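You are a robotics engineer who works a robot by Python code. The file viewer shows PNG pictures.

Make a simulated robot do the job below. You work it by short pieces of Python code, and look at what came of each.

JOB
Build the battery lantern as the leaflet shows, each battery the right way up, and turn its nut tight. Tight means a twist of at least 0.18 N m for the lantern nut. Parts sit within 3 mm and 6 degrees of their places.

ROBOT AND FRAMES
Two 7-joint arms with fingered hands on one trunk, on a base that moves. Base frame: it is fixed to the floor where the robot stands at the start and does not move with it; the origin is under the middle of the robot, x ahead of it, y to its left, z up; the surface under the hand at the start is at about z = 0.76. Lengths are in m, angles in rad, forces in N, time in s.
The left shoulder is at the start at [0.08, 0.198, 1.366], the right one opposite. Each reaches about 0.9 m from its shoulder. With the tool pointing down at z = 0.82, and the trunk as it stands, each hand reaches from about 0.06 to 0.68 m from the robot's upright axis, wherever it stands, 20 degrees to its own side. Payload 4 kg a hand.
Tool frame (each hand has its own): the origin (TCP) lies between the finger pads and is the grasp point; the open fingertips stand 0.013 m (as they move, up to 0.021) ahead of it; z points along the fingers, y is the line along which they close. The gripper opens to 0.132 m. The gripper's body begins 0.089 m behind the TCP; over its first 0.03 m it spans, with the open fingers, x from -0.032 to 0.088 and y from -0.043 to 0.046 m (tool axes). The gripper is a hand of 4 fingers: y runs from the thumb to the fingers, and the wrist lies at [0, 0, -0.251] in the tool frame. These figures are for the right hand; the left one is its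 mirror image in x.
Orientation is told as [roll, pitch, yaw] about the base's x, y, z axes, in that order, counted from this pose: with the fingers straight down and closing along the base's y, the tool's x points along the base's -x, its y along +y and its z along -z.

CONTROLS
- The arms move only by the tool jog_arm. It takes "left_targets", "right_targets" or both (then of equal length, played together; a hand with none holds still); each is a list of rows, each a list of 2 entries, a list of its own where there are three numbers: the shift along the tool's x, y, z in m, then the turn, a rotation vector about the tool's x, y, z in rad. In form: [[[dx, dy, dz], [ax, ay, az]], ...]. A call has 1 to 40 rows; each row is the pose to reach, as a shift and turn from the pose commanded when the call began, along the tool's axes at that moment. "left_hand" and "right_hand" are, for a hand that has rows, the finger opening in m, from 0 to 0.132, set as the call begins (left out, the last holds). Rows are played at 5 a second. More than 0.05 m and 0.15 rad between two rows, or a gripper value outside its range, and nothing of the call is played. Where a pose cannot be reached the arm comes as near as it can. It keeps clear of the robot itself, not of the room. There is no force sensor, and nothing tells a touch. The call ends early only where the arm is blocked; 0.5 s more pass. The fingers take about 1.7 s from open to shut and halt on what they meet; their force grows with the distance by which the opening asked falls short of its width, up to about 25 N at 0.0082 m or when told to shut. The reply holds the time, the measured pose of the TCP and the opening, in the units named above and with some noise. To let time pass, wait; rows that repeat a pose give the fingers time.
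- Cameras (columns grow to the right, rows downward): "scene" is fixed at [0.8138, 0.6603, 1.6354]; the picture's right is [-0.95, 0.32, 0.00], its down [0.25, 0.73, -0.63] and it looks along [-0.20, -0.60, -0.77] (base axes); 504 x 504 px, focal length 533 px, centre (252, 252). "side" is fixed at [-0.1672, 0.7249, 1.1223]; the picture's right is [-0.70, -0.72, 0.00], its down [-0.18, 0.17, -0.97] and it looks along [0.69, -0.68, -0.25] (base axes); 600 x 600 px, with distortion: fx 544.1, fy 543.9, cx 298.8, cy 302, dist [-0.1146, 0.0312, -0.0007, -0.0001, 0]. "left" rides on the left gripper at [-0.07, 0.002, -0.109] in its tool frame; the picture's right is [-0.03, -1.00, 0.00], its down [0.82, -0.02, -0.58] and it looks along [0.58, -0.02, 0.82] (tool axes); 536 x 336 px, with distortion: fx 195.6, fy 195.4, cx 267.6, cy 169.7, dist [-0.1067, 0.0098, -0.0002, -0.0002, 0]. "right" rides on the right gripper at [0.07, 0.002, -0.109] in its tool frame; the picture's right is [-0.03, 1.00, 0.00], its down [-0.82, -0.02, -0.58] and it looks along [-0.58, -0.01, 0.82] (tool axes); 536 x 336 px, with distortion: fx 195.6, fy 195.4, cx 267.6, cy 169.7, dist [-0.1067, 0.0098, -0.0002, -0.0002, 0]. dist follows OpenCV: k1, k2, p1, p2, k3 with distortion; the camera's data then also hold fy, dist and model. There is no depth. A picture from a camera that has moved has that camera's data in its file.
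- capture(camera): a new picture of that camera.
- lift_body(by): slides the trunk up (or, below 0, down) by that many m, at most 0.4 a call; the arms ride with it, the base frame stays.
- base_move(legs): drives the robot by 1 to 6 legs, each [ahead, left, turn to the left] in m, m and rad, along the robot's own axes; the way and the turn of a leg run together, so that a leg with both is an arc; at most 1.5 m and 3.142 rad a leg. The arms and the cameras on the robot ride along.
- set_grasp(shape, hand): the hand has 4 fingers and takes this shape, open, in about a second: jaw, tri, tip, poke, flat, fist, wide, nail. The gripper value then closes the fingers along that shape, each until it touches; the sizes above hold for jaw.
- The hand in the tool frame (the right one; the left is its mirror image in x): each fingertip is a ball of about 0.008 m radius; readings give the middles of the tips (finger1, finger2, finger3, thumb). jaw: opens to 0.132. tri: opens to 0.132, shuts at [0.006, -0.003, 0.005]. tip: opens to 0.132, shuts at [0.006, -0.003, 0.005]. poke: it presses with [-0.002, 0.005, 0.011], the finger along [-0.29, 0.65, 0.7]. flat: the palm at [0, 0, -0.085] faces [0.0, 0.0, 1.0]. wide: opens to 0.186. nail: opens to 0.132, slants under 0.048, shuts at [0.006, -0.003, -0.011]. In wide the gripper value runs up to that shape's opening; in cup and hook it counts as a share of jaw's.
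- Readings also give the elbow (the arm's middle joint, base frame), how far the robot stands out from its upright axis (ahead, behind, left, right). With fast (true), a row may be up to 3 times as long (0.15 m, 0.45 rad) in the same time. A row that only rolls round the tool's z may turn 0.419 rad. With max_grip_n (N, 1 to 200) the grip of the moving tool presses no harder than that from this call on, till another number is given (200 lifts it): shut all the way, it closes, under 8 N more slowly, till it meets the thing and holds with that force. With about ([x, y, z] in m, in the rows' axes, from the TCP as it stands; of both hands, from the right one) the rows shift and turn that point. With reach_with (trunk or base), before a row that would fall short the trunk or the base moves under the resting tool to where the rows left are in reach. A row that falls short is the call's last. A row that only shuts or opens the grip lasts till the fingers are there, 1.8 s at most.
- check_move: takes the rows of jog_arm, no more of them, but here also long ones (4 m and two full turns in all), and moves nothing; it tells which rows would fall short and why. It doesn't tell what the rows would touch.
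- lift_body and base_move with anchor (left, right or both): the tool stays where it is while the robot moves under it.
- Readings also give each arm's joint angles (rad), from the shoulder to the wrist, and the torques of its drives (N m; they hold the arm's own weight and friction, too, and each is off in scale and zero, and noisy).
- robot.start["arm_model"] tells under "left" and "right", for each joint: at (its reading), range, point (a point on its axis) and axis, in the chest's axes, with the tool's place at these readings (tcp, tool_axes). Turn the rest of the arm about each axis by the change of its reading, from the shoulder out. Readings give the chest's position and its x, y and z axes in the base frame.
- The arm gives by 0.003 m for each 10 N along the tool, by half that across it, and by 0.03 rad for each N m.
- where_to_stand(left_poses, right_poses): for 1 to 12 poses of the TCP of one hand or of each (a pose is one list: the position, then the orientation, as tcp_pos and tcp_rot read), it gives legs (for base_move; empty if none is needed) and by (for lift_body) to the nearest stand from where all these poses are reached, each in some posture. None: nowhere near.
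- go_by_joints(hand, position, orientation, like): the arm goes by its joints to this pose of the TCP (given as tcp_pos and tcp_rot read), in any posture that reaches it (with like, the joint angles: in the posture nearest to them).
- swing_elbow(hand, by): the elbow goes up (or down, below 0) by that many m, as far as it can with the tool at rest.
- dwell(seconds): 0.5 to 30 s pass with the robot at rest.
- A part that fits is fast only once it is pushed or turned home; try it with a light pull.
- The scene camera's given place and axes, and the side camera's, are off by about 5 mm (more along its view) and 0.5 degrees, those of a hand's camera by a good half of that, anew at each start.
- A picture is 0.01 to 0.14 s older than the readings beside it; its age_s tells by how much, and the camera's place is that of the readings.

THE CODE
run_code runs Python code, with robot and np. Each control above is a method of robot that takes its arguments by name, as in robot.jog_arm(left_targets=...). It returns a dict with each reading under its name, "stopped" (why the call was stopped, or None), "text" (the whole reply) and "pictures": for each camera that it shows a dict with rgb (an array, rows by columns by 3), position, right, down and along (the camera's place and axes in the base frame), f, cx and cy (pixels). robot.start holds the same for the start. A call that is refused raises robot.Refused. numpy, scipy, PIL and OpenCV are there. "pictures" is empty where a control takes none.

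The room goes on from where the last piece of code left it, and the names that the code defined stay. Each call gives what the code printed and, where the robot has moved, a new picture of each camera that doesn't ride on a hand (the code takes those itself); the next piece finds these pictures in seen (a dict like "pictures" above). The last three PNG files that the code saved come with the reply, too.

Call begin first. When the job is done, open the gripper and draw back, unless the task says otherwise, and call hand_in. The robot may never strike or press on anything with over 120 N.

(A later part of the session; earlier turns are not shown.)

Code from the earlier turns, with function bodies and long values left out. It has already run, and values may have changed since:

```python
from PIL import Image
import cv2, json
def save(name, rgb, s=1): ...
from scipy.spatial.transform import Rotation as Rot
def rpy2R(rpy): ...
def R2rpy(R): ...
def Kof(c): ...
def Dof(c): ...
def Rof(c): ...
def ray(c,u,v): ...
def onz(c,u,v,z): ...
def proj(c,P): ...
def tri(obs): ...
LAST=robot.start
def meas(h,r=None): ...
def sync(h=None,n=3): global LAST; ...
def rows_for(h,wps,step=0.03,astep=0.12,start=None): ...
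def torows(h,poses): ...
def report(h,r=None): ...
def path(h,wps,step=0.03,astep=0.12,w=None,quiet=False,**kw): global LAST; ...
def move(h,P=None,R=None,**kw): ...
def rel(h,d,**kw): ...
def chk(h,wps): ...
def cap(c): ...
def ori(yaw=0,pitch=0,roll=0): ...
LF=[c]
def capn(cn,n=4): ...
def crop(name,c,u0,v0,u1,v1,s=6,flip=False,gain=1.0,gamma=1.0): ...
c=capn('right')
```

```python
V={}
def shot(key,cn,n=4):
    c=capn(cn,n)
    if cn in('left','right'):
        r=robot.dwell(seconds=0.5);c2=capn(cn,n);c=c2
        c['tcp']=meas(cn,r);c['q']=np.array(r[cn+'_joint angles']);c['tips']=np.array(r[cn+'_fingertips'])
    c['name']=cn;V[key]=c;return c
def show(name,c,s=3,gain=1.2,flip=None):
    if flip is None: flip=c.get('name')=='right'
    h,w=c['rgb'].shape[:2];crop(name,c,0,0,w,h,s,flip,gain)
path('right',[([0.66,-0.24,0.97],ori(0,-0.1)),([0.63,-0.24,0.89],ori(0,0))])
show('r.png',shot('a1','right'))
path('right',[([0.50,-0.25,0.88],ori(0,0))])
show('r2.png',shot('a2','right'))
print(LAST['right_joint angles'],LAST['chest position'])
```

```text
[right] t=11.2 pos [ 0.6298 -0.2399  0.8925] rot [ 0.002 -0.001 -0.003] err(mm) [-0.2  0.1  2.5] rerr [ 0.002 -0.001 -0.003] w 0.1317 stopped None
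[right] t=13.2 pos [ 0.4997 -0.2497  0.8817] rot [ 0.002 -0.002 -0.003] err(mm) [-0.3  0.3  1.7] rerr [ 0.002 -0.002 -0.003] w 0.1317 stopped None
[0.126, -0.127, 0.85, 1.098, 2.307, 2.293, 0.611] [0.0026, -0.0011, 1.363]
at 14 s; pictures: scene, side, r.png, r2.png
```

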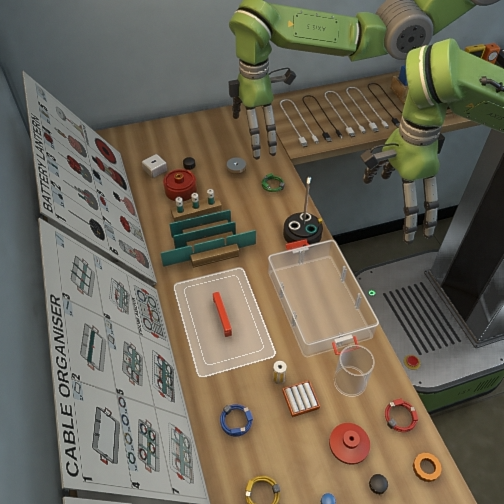

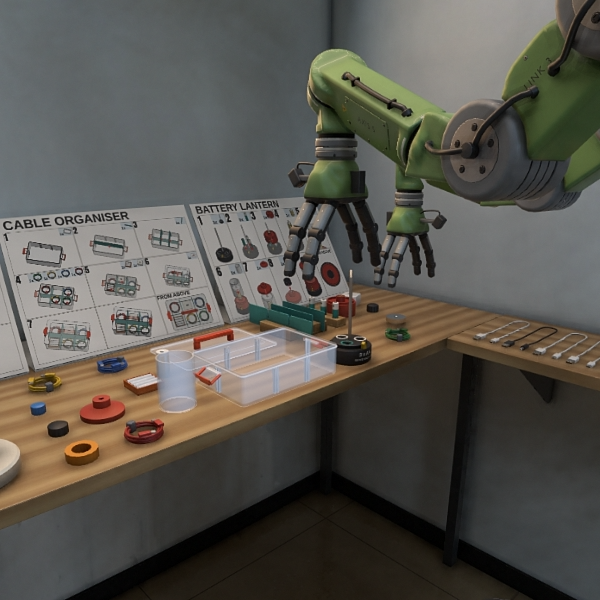

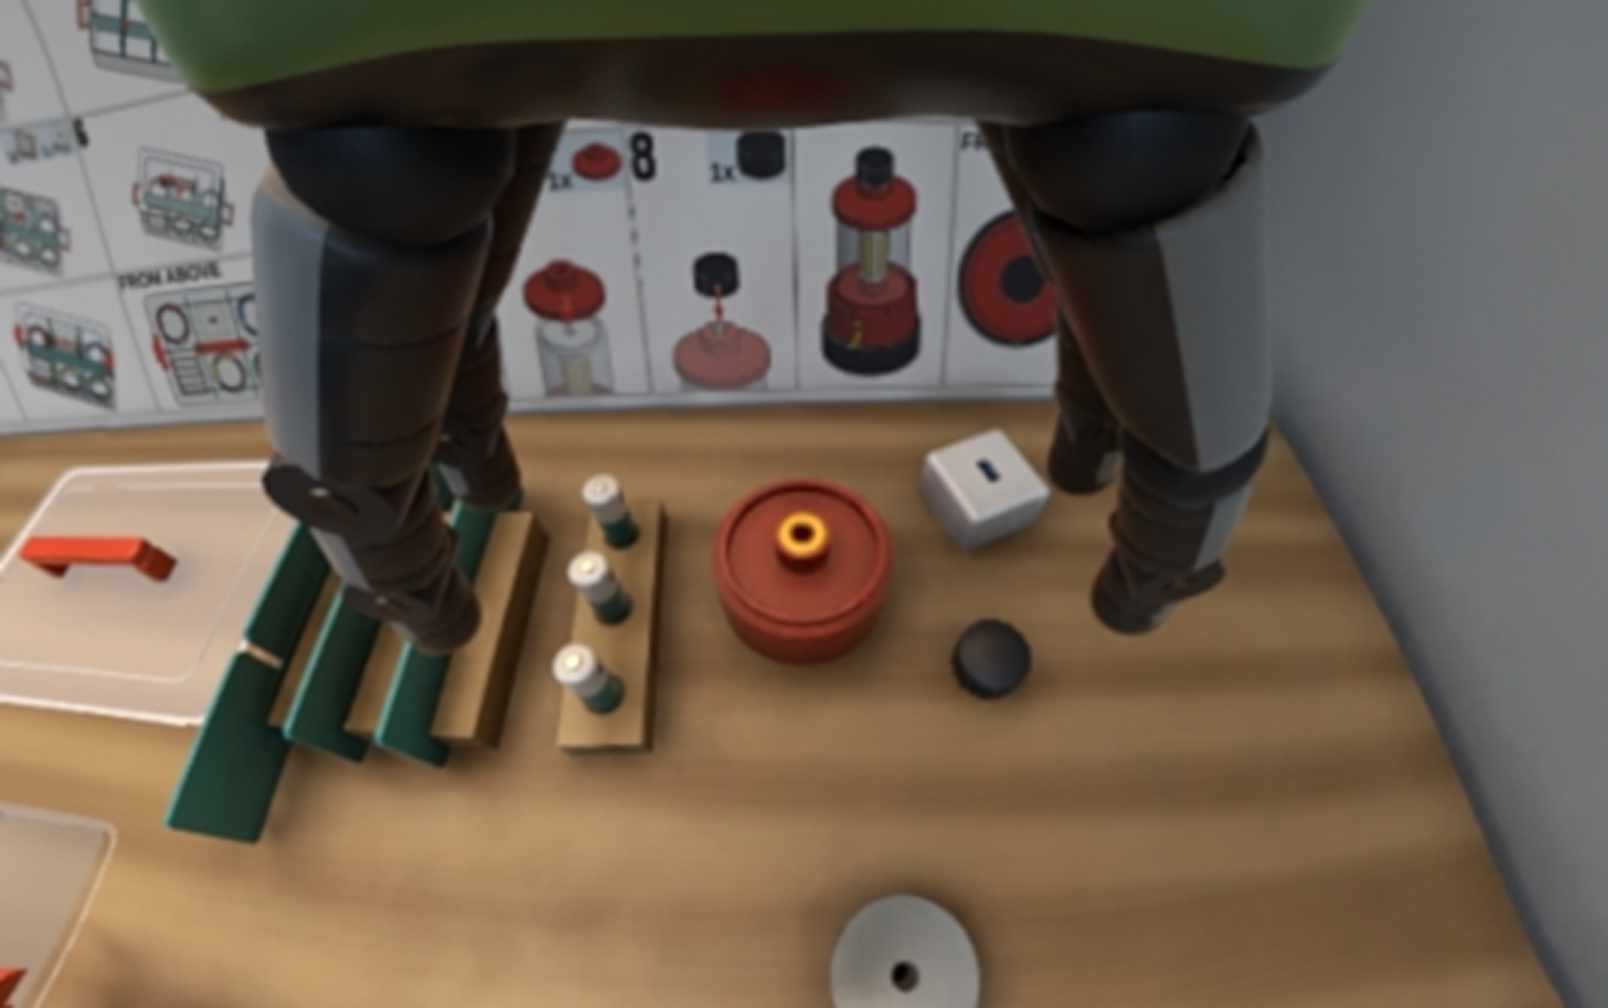

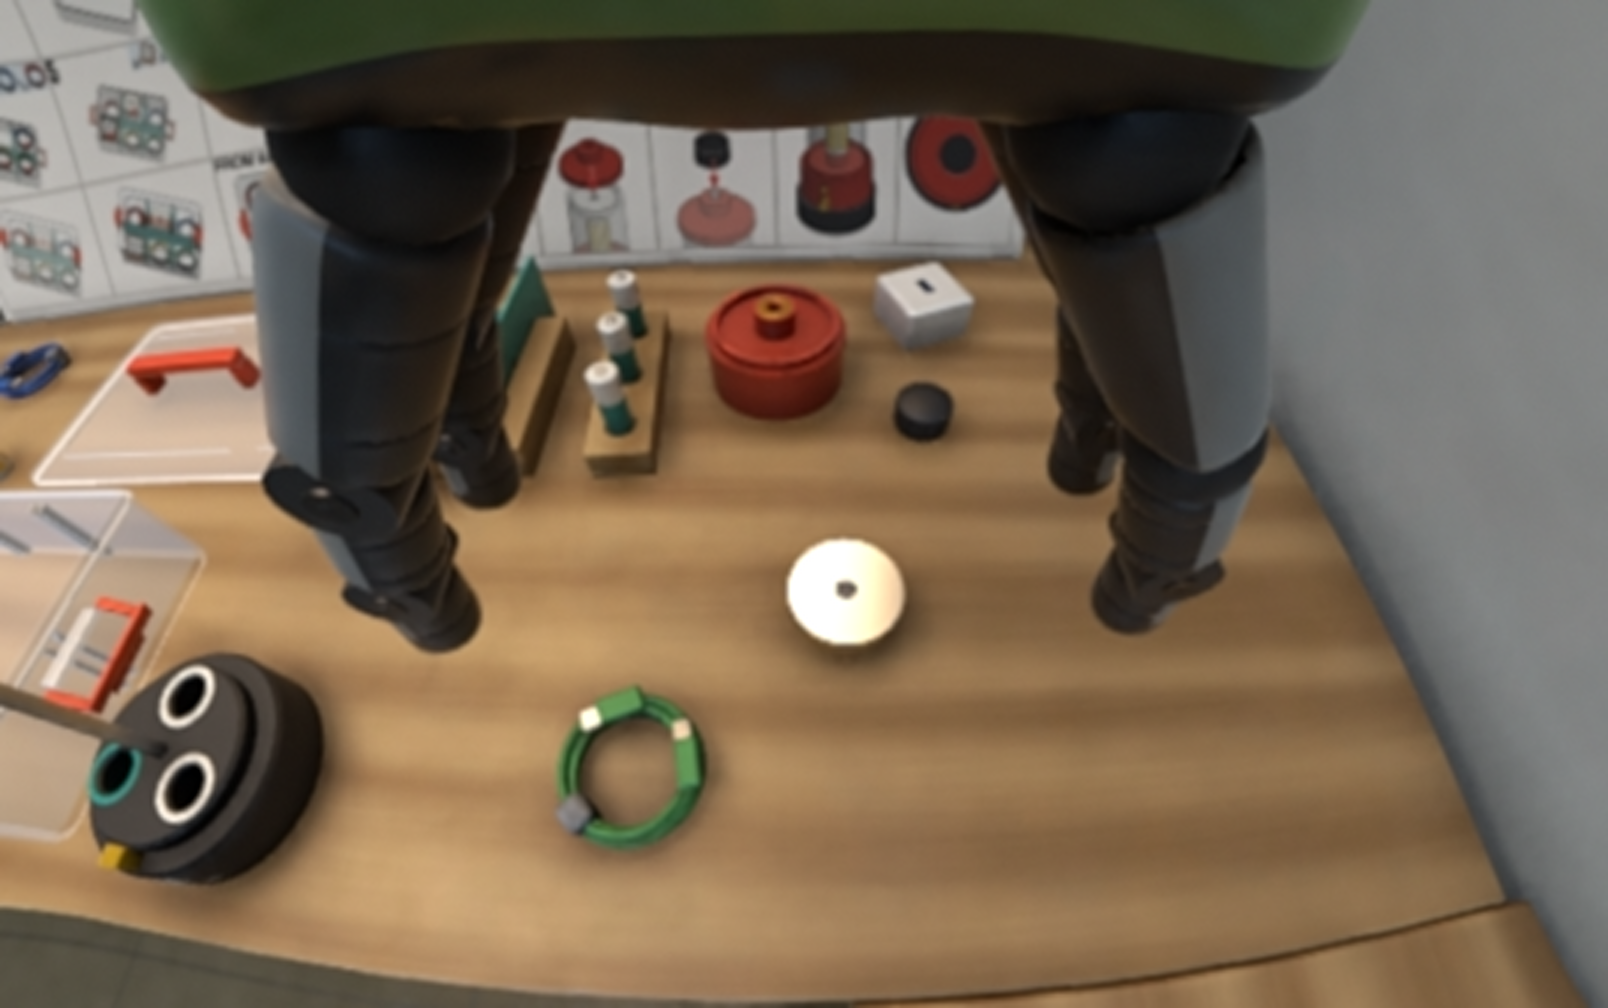

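```python
path('left',[([0.42,0.25,0.99],ori(0.8)),([0.45,0.38,0.97],ori(2.0)),([0.50,0.42,0.95],ori(np.pi))],astep=0.14)
print(LAST['left_joint angles'])
show('l.png',shot('l1','left'),flip=True)
path('left',[([0.58,0.50,1.0],ori(np.pi+0.5)@Rot.from_rotvec([0,-0.4,0]).as_matrix() if False else Rot.from_euler('z',0.5).as_matrix()@Rot.from_euler('y',-0.45).as_matrix()@ori(np.pi))])
print(LAST['left_joint angles'])
show('l2.png',shot('l2','left'),flip=True)
```

```text
[left] t=19.7 pos [0.4982 0.4198 0.9526] rot [0.001 0.001 3.141] err(mm) [-1.8 -0.2  2.6] rerr [-0.001 -0.001 -0.001] w 0.132 stopped None
[0.492, 0.166, 0.674, 1.133, 2.087, 2.59, 0.021]
[left] t=21.8 pos [0.5808 0.5    1.0042] rot [ 0.007  0.446 -2.641] err(mm) [0.8 0.  4.2] rerr [-0.007  0.    -0.002] w 0.132 stopped None
[0.555, 0.326, 0.389, 1.384, 2.494, 2.026, 0.846]
at 22 s; pictures: scene, side, l.png, l2.png
```

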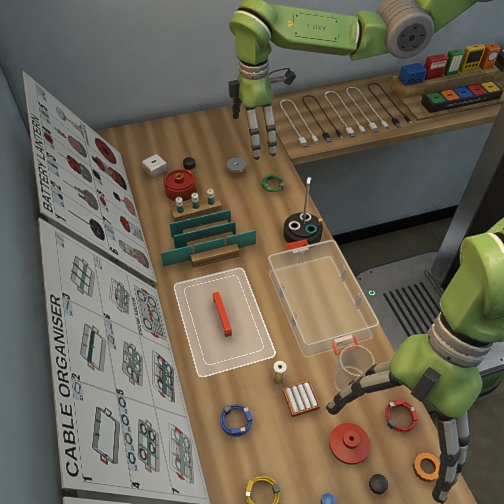

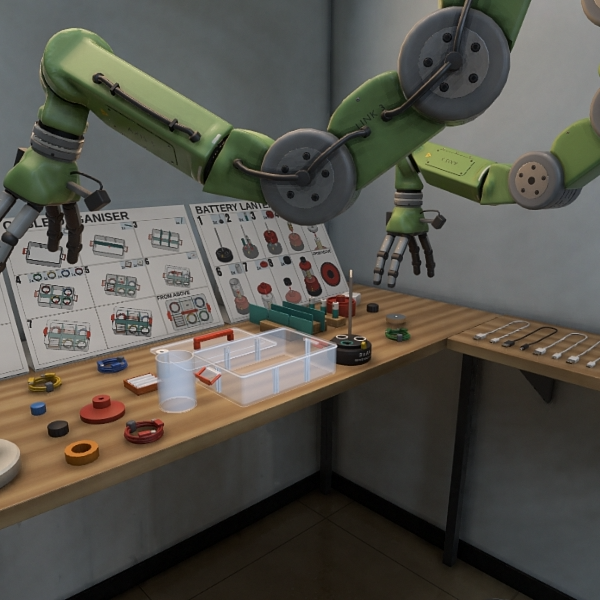

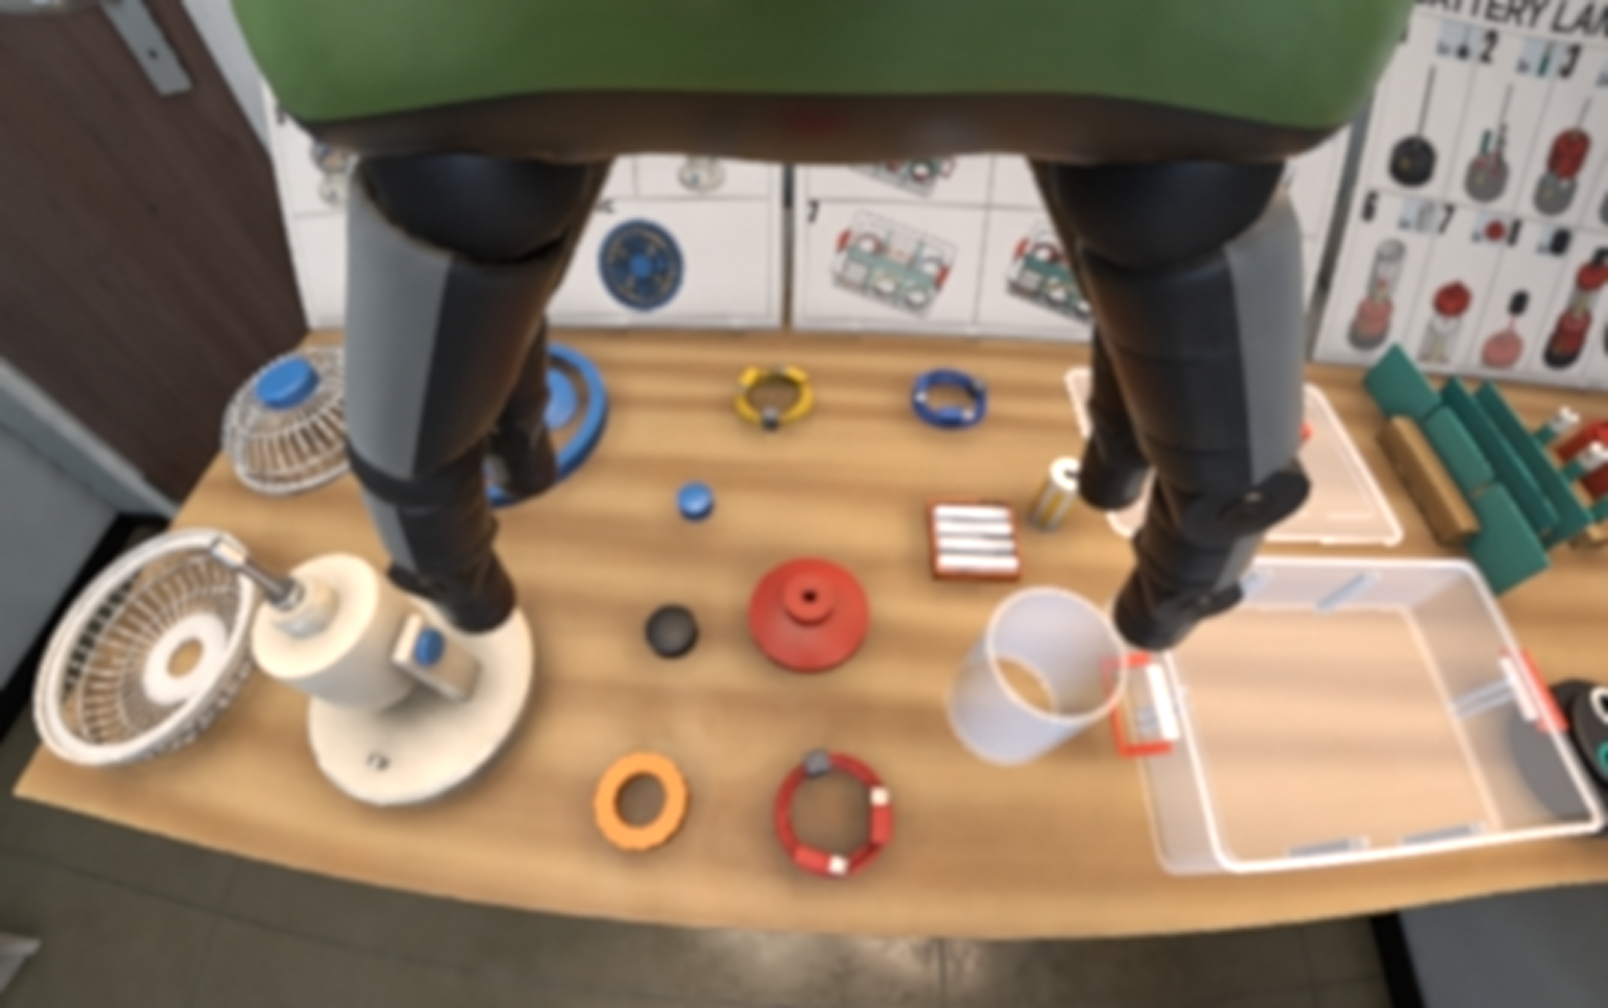

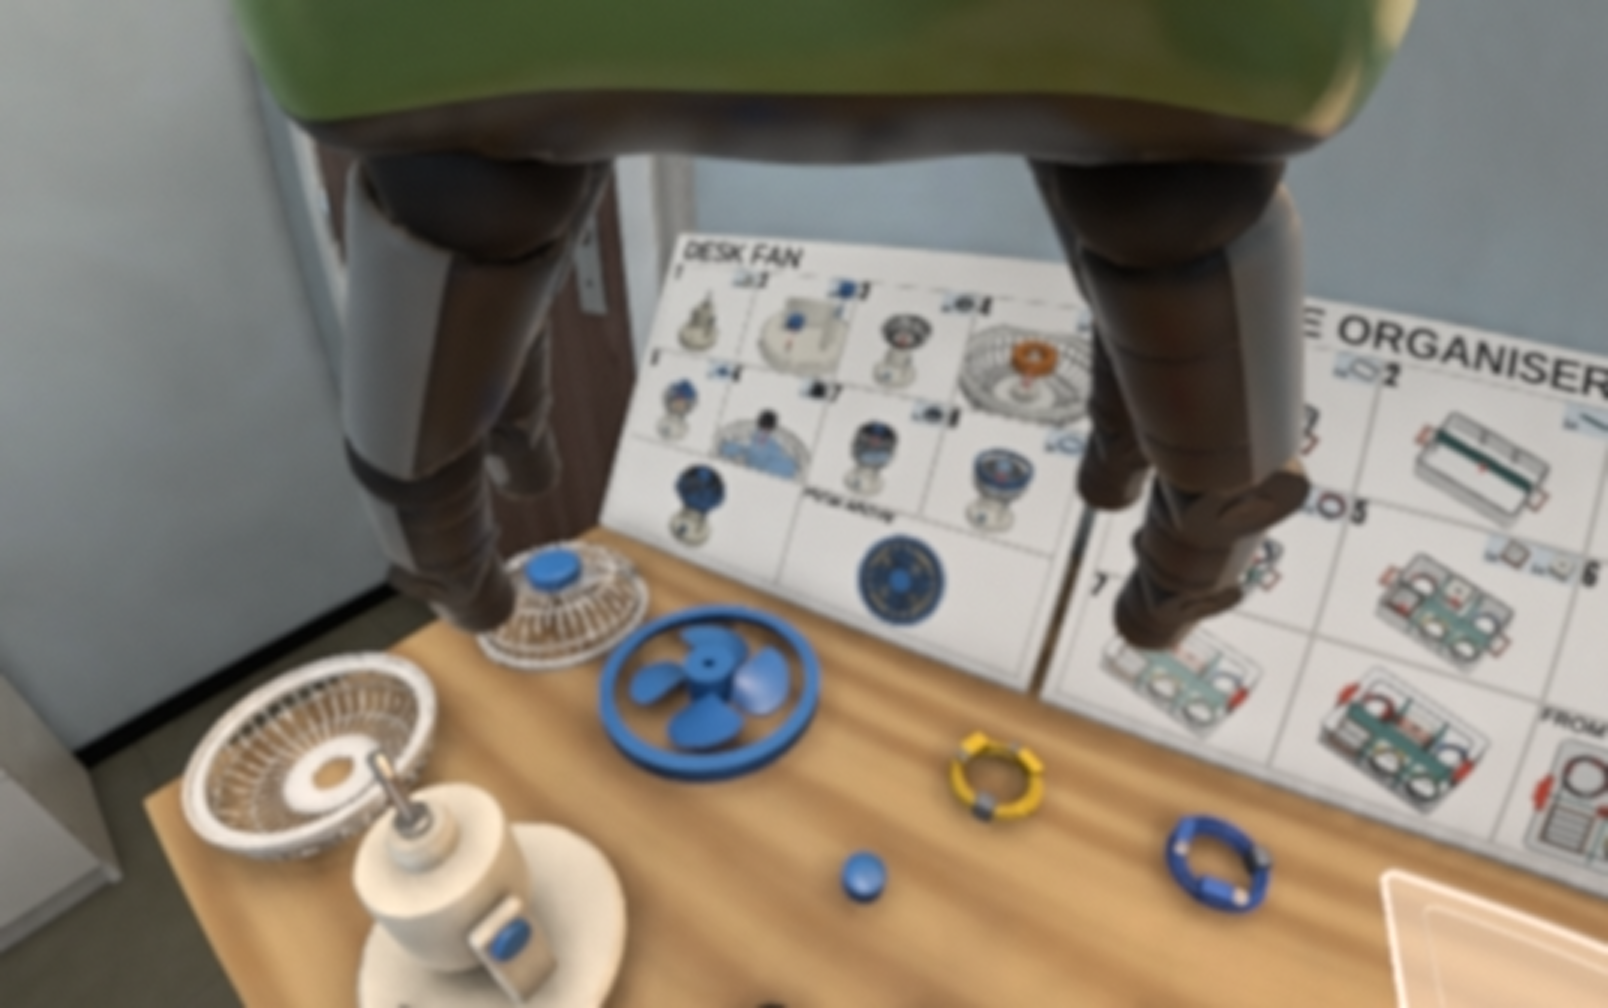

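```python
def grip(h,w,n=1,quiet=True,**kw):
    global LAST
    r=robot.jog_arm(**{h+'_targets':[[[0,0,0],[0,0,0]]]*n,h+'_hand':w},**kw);LAST=r
    if not quiet or r['stopped']: print(h,'w',r[h+'_width'],np.array(r[h+'_fingertips']).round(4).tolist(),r['stopped'])
    return r
def shape(h,s):
    global LAST
    LAST=robot.set_grasp(shape=s,hand=h);print(s,LAST[h+'_width'],LAST[h+'_fingertips'])
path('left',[([0.45,0.35,1.02],ori(np.pi))])
move('right',[0.48,-0.25,0.95])
ims=[]
for s in ['tri','tip','nail']:
    shape('right',s)
    for w in [0.06,0.03,0.014]:
        grip('right',w,quiet=False)
        if w<0.04: ims.append(cap('right')['rgb'][::-1,::-1][:,90:450])
    grip('right',0.1)
save('r.png',np.vstack([np.hstack(ims[0::2]),np.hstack(ims[1::2])]),1.6)
```

```text
[left] t=24.2 pos [0.4485 0.3506 1.0228] rot [0.    0.006 3.136] err(mm) [-1.5  0.6  2.8] rerr [-0.    -0.006 -0.006] w 0.132 stopped None
[right] t=25.4 pos [ 0.4807 -0.2497  0.9542] rot [ 0.    -0.002 -0.003] err(mm) [0.7 0.3 4.2] rerr [-0.    -0.002 -0.003] w 0.1317 stopped None
tri 0.1317 [[0.018, 0.0744, 0.0055], [-0.0184, 0.0734, 0.0052], [-0.0167, -0.0738, 0.0049], [0.0179, -0.0735, 0.0049]]
right w 0.06 [[0.0177, 0.0382, 0.0042], [-0.0188, 0.038, 0.0052], [-0.0177, -0.0378, 0.0049], [0.0179, -0.0375, 0.0051]] None
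right w 0.0273 [[0.0171, 0.0147, 0.003], [-0.0183, 0.0155, 0.0034], [-0.0185, -0.0154, 0.0031], [0.0178, -0.0184, 0.0027]] None
right w 0.0143 [[0.0187, 0.0097, 0.0026], [-0.0183, 0.0097, 0.0034], [-0.0177, -0.01, 0.0032], [0.0184, -0.0118, 0.0041]] None
tip 0.131 [[0.0178, 0.0738, 0.0051], [-0.0176, 0.0742, 0.0062], [-0.0184, -0.0735, 0.0058], [0.0178, -0.0743, 0.0058]]
right w 0.0573 [[0.0182, 0.0357, 0.0047], [-0.0172, 0.0362, 0.0052], [-0.0182, -0.0374, 0.0044], [0.0175, -0.0368, 0.0059]] None
right w 0.0305 [[0.0181, 0.0229, 0.0051], [-0.018, 0.0217, 0.0049], [-0.0182, -0.0221, 0.0059], [0.0181, -0.0222, 0.0053]] None
right w 0.0132 [[0.018, 0.0128, 0.0046], [-0.0182, 0.0148, 0.005], [-0.0177, -0.0139, 0.0046], [0.0176, -0.0139, 0.0045]] None
nail 0.1295 [[0.0184, 0.0729, 0.0042], [-0.0182, 0.0729, 0.0045], [-0.0172, -0.0744, 0.005], [0.0179, -0.0746, 0.0047]]
right w 0.0593 [[0.0174, 0.0333, -0.0025], [-0.0181, 0.0324, -0.0032], [-0.0177, -0.0329, -0.003], [0.0178, -0.0357, -0.001]] None
right w 0.031 [[0.0179, 0.023, -0.0108], [-0.0189, 0.0237, -0.0108], [-0.0186, -0.0232, -0.011], [0.0182, -0.024, -0.0115]] None
right w 0.014 [[0.0182, 0.0133, -0.0116], [-0.0174, 0.0126, -0.0119], [-0.018, -0.0133, -0.0122], [0.0182, -0.0159, -0.0112]] None
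at 46 s; pictures: scene, side, r.png
```

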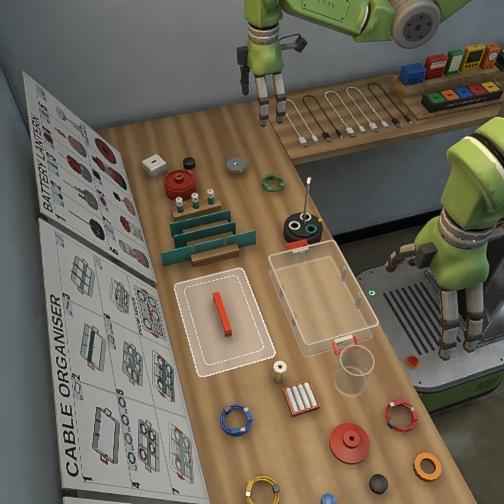

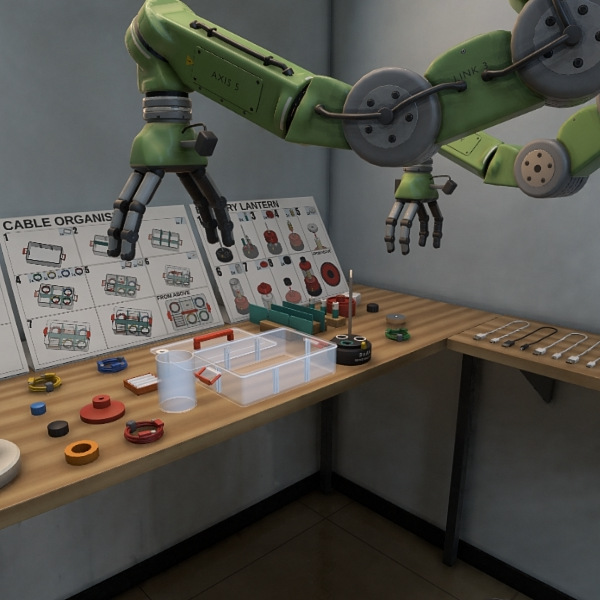

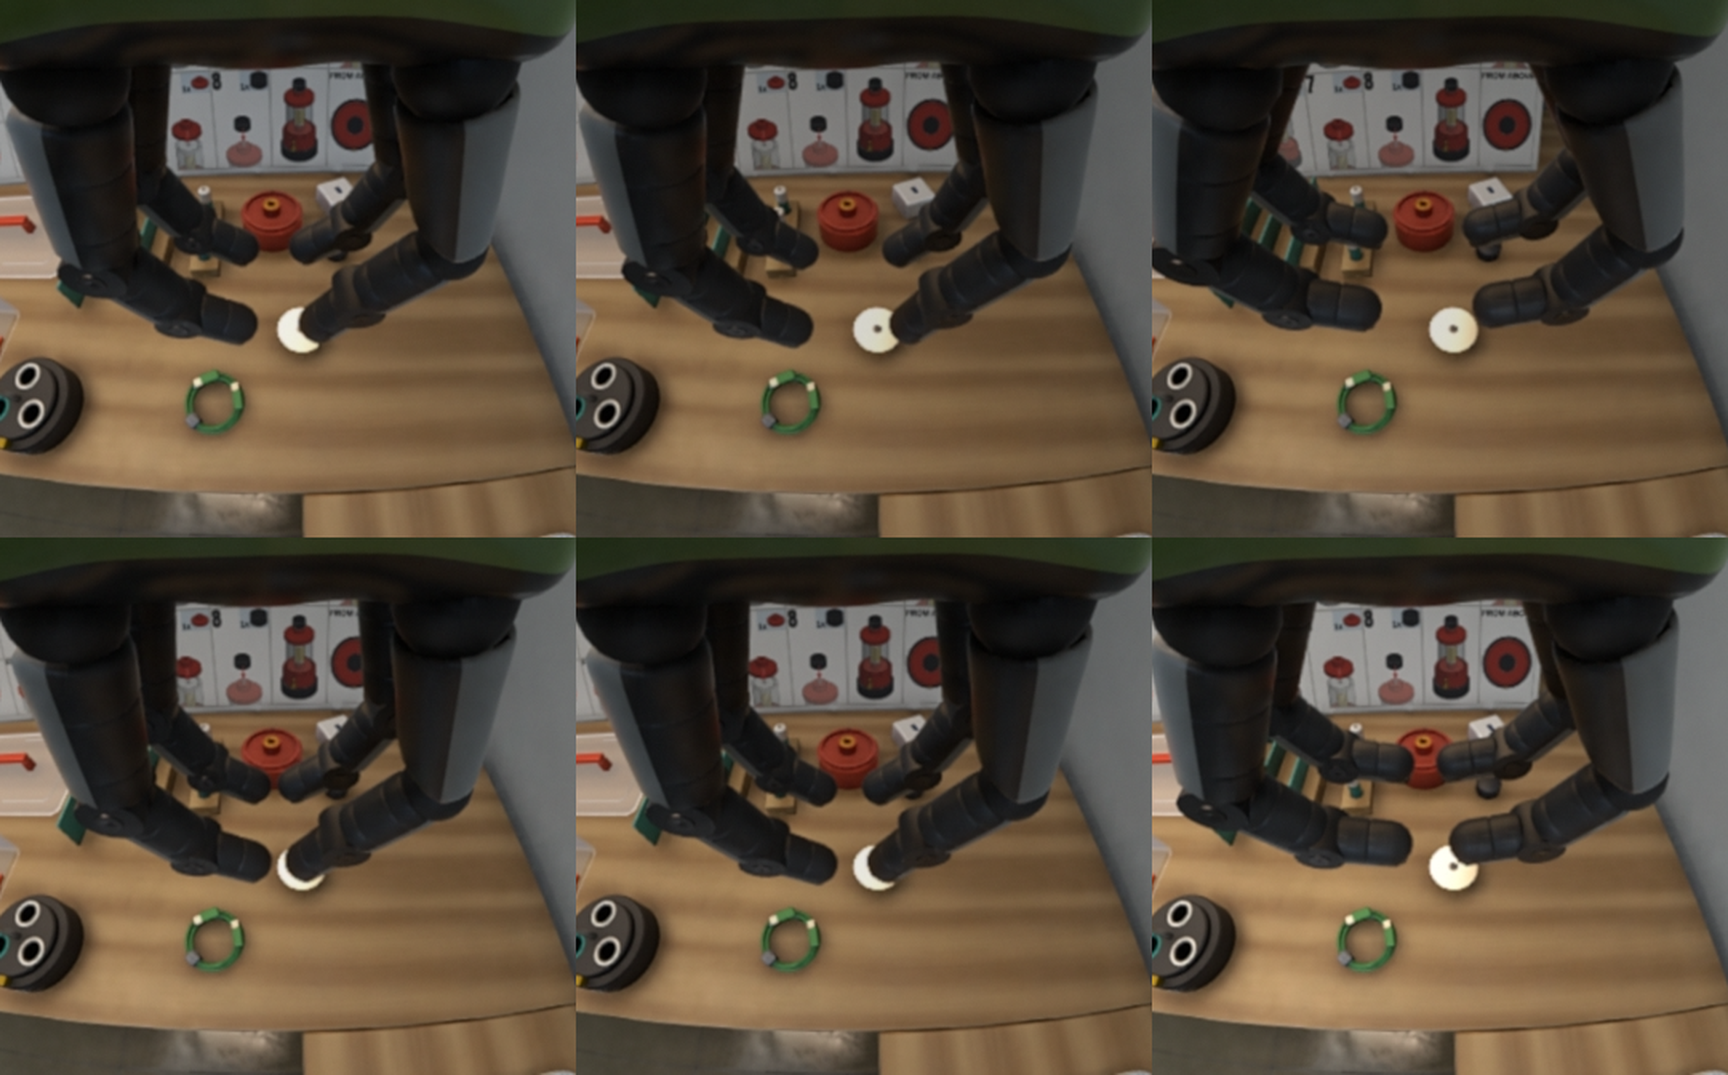

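```python
shape('right','jaw')
ims=[]
for w in [0.06,0.03,0.014,0.0]:
    grip('right',w,quiet=False); ims.append(cap('right')['rgb'][::-1,::-1][:,90:450])
grip('right',0.132)
save('r.png',np.vstack([np.hstack(ims[:2]),np.hstack(ims[2:])]),2)
def ot(yaw,tilt=0,h='right'):
    # camera side is behind; fingers lean toward heading 'yaw' by tilt
    Rb=ori(0) if h=='right' else ori(np.pi)
    return Rot.from_euler('z',yaw).as_matrix()@Rot.from_euler('y',-tilt).as_matrix()@Rb
path('right',[([0.47,-0.15,0.97],ot(0.8)),([0.47,-0.115,0.88],ot(np.pi/2,0.1))])
show('r2.png',shot('a3','right'))
print(LAST['right_joint angles'])
```

```text
jaw 0.1286 [[0.018, 0.0732, 0.0048], [-0.0179, 0.0747, 0.0056], [-0.0179, -0.072, 0.0048], [0.0174, -0.0729, 0.0044]]
right w 0.0596 [[0.0183, 0.0369, 0.0056], [-0.0183, 0.0376, 0.0046], [-0.0182, -0.038, 0.0048], [0.0179, -0.0384, 0.0054]] None
right w 0.0285 [[0.0179, 0.0191, 0.0032], [-0.0187, 0.0189, 0.0039], [-0.0178, -0.0185, 0.0036], [0.0181, -0.0201, 0.0043]] None
right w 0.0136 [[0.0179, 0.0105, 0.0038], [-0.0179, 0.0104, 0.003], [-0.0179, -0.0106, 0.0039], [0.0179, -0.0113, 0.0037]] None
right w 0.0 [[0.0189, 0.0061, 0.0056], [-0.018, 0.0058, 0.0046], [-0.0185, -0.0051, 0.0049], [0.0173, -0.0054, 0.0043]] None
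[right] t=57.3 pos [ 0.4702 -0.116   0.8822] rot [-0.004 -0.102  1.576] err(mm) [ 0.2 -1.   2.2] rerr [ 0.002 -0.004  0.005] w 0.131 stopped None
[-0.141, -0.225, 0.803, 1.204, 2.468, 2.197, -0.618]
at 58 s; pictures: scene, side, r.png, r2.png
```

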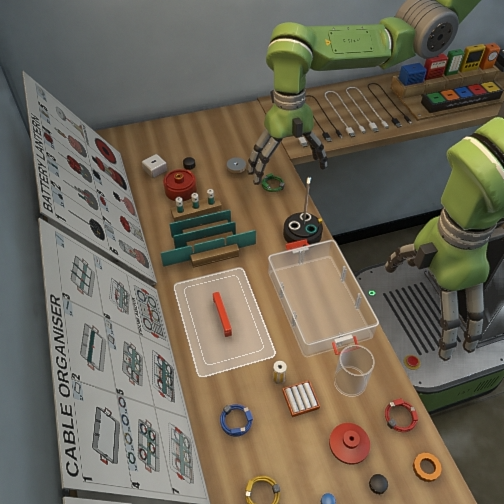

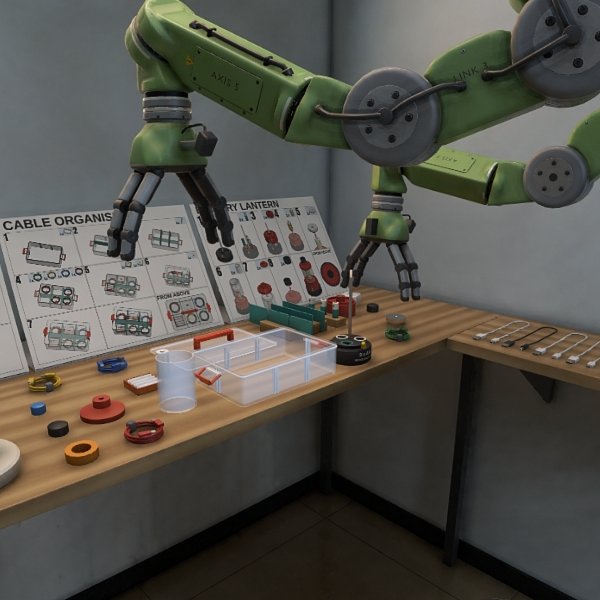

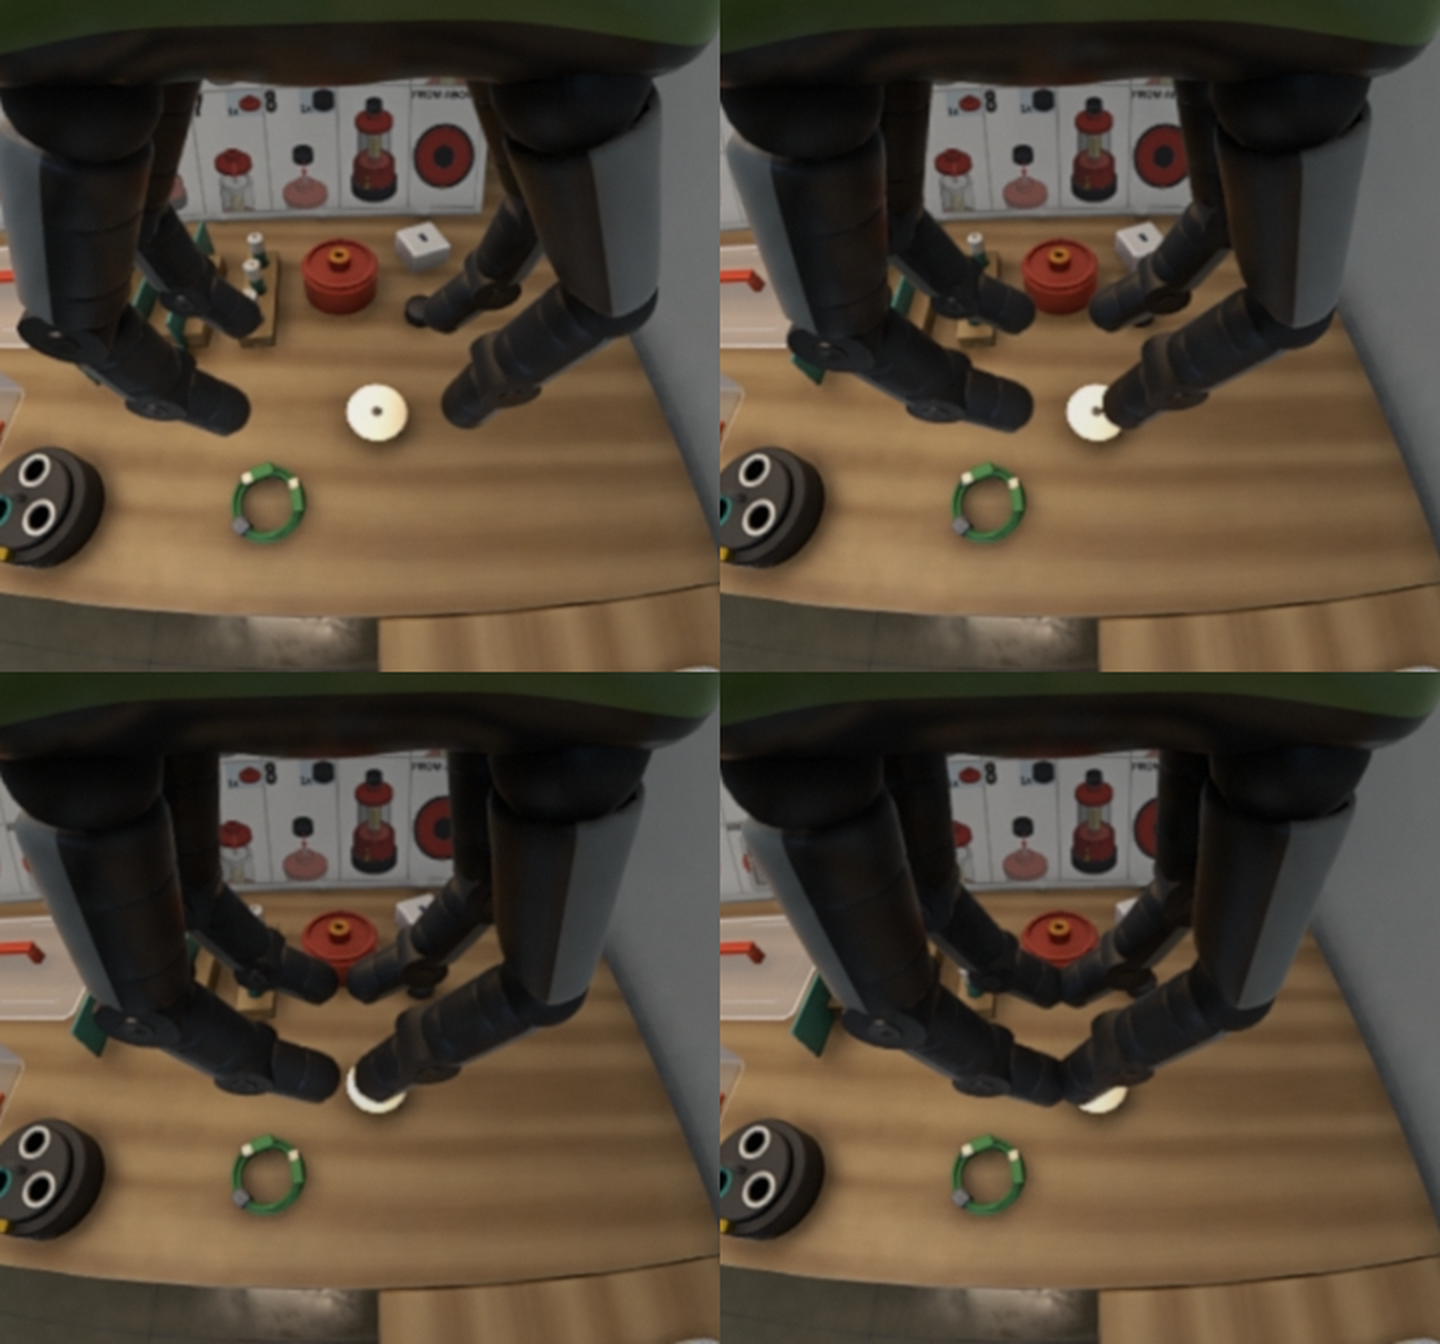

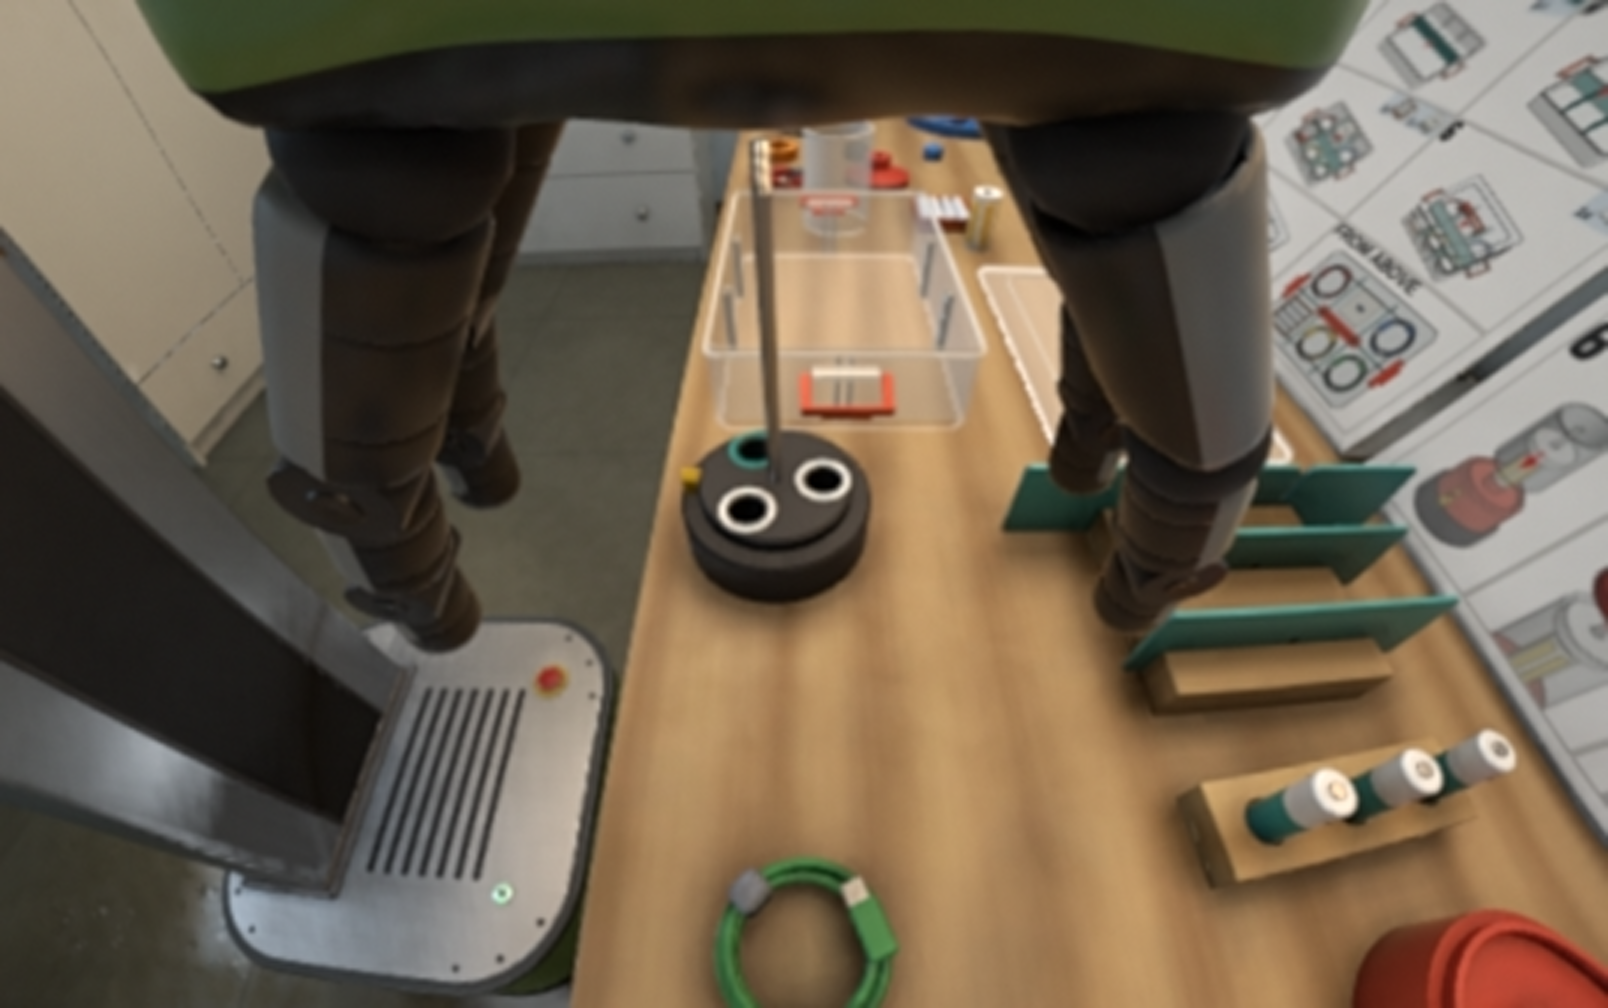

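```python
D=np.radians
def thumbs(name,keys,s=1.5,cols=2):
    ims=[V[k]['rgb'][::-1,::-1]*1.15 for k in keys]
    while len(ims)%cols: ims.append(np.zeros_like(ims[0]))
    save(name,np.clip(np.vstack([np.hstack(ims[i:i+cols]) for i in range(0,len(ims),cols)]),0,255),s)
plan=[('a4',[0.52,-0.10,0.87],ot(D(125),0)),('a5',[0.56,-0.06,0.88],ot(D(165),0)),('a6',[0.62,-0.20,0.89],ot(D(165),-0.0)),('a7',[0.60,-0.25,0.88],ot(D(90),0.1)),('a8',[0.58,-0.20,0.88],ot(D(-45),0.1)),('a9',[0.41,-0.11,0.87],ot(D(35),0.15))]
r=chk('right',[(P,R) for k,P,R in plan[:2]])
for k,P,R in plan[:2]:
    move('right',P,R);shot(k,'right');print(LAST['right_joint angles'])
r=chk('right',[(P,R) for k,P,R in plan[2:]])
thumbs('r.png',['a4','a5'])
```

```text
every row is in reach
right fingertips at the last pose, as now bent (base frame): [[0.558, -0.137, 0.876], [0.523, -0.128, 0.877], [0.561, 0.015, 0.877], [0.596, 0.006, 0.877]]
[right] t=59.7 pos [ 0.5196 -0.1003  0.8718] rot [-0.005  0.     2.179] err(mm) [-0.4 -0.3  1.8] rerr [ 0.003 -0.004 -0.003] w 0.131 stopped None
[-0.216, -0.003, 0.745, 0.949, 2.435, 2.082, -1.101]
[right] t=61.8 pos [ 0.56   -0.0623  0.8824] rot [ 0.005 -0.004  2.881] err(mm) [ 0.  -2.3  2.4] rerr [-0.004  0.005  0.001] w 0.131 stopped None
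[-0.278, 0.211, 0.698, 0.726, 2.473, 2.007, -1.698]
right hand would fall short: row 3, 4 (row 3: joint 4, 7 at its end (1 is at the shoulder); short by 0.018 m and 1.414 rad; another posture of the arm reaches the last pose; with reach_with the robot looks for a place from which the rows are in reach)
right fingertips at the last pose, as now bent (base frame): [[0.353, -0.06, 0.863], [0.382, -0.04, 0.87], [0.467, -0.161, 0.87], [0.438, -0.182, 0.864]]
at 62 s; pictures: scene, side, r.png
```

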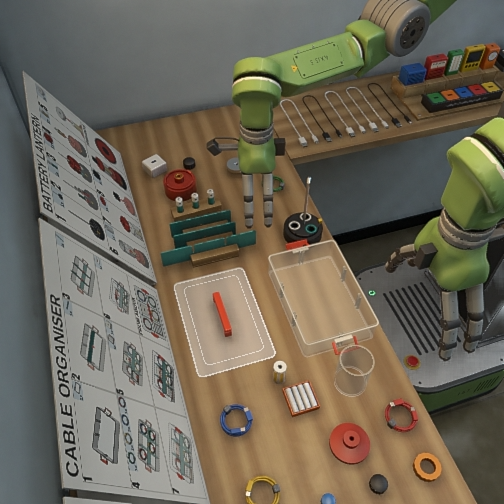

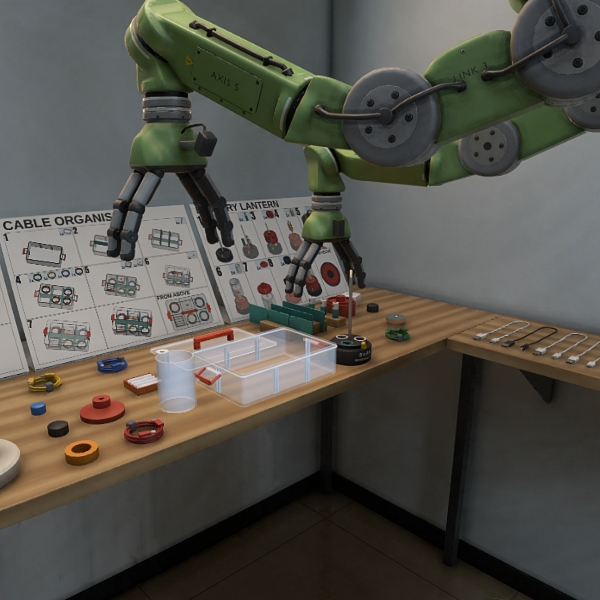

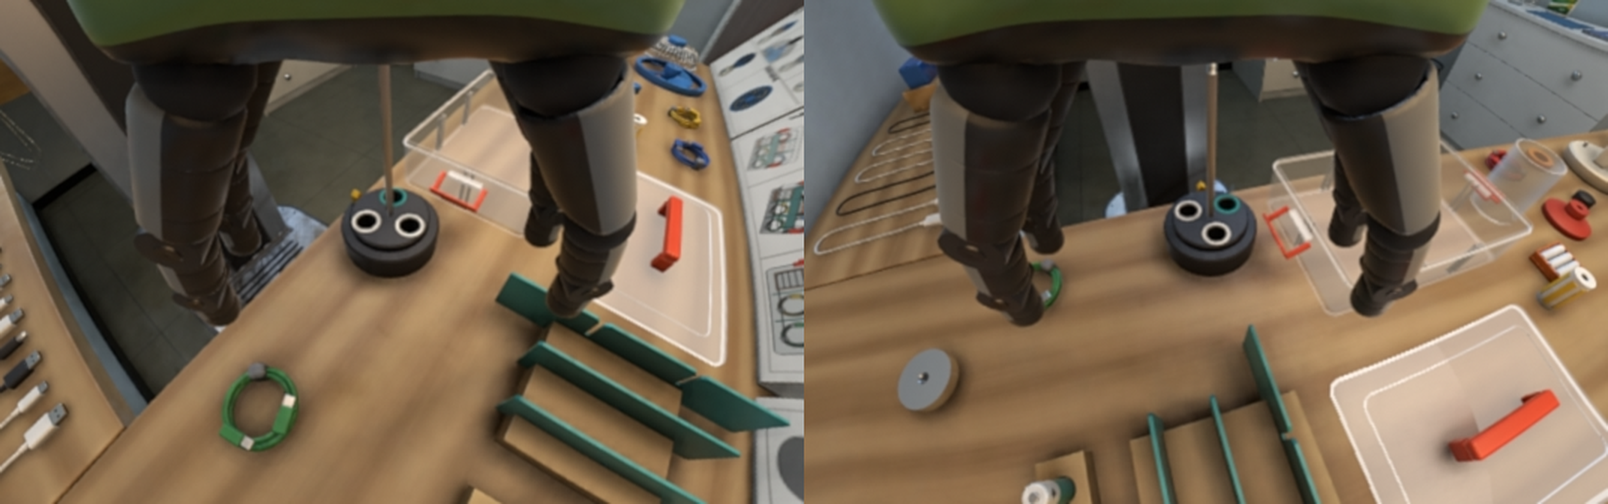

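```python
for k,P,R in plan[2:]:
    r=move('right',P,R)
    if r['stopped']: break
    shot(k,'right');print(LAST['right_joint angles'])
thumbs('r.png',['a6','a7','a8','a9'])
```

```text
[right] t=63.9 pos [ 0.6204 -0.2026  0.8925] rot [ 0.002 -0.005  2.879] err(mm) [ 0.4 -2.6  2.5] rerr [-0.001  0.005 -0.001] w 0.131 stopped None
[0.007, 0.433, 0.579, 0.565, 2.519, 1.923, -1.937]
[right] t=67.1 pos [ 0.5996 -0.2508  0.8818] rot [ 0.003 -0.099  1.567] err(mm) [-0.4 -0.8  1.8] rerr [-0.001  0.003 -0.003] w 0.131 stopped None
[0.152, 0.391, 0.49, 0.733, 2.58, 1.997, -0.805]
[right] t=72.0 pos [ 0.5795 -0.2006  0.8804] rot [-0.002 -0.102 -0.786] err(mm) [-0.5 -0.6  0.4] rerr [-0.003 -0.    -0.001] w 0.131 stopped None
[-0.03, 0.26, 0.387, 1.098, 2.37, 2.063, 1.679]
[right] t=75.3 pos [ 0.4113 -0.1114  0.8699] rot [ 0.    -0.147  0.608] err(mm) [ 1.3 -1.4 -0.1] rerr [-0.002  0.002 -0.003] w 0.131 stopped None
[-0.211, -0.421, 0.625, 1.614, 2.498, 2.073, 0.482]
at 76 s; pictures: scene, side, r.png
```

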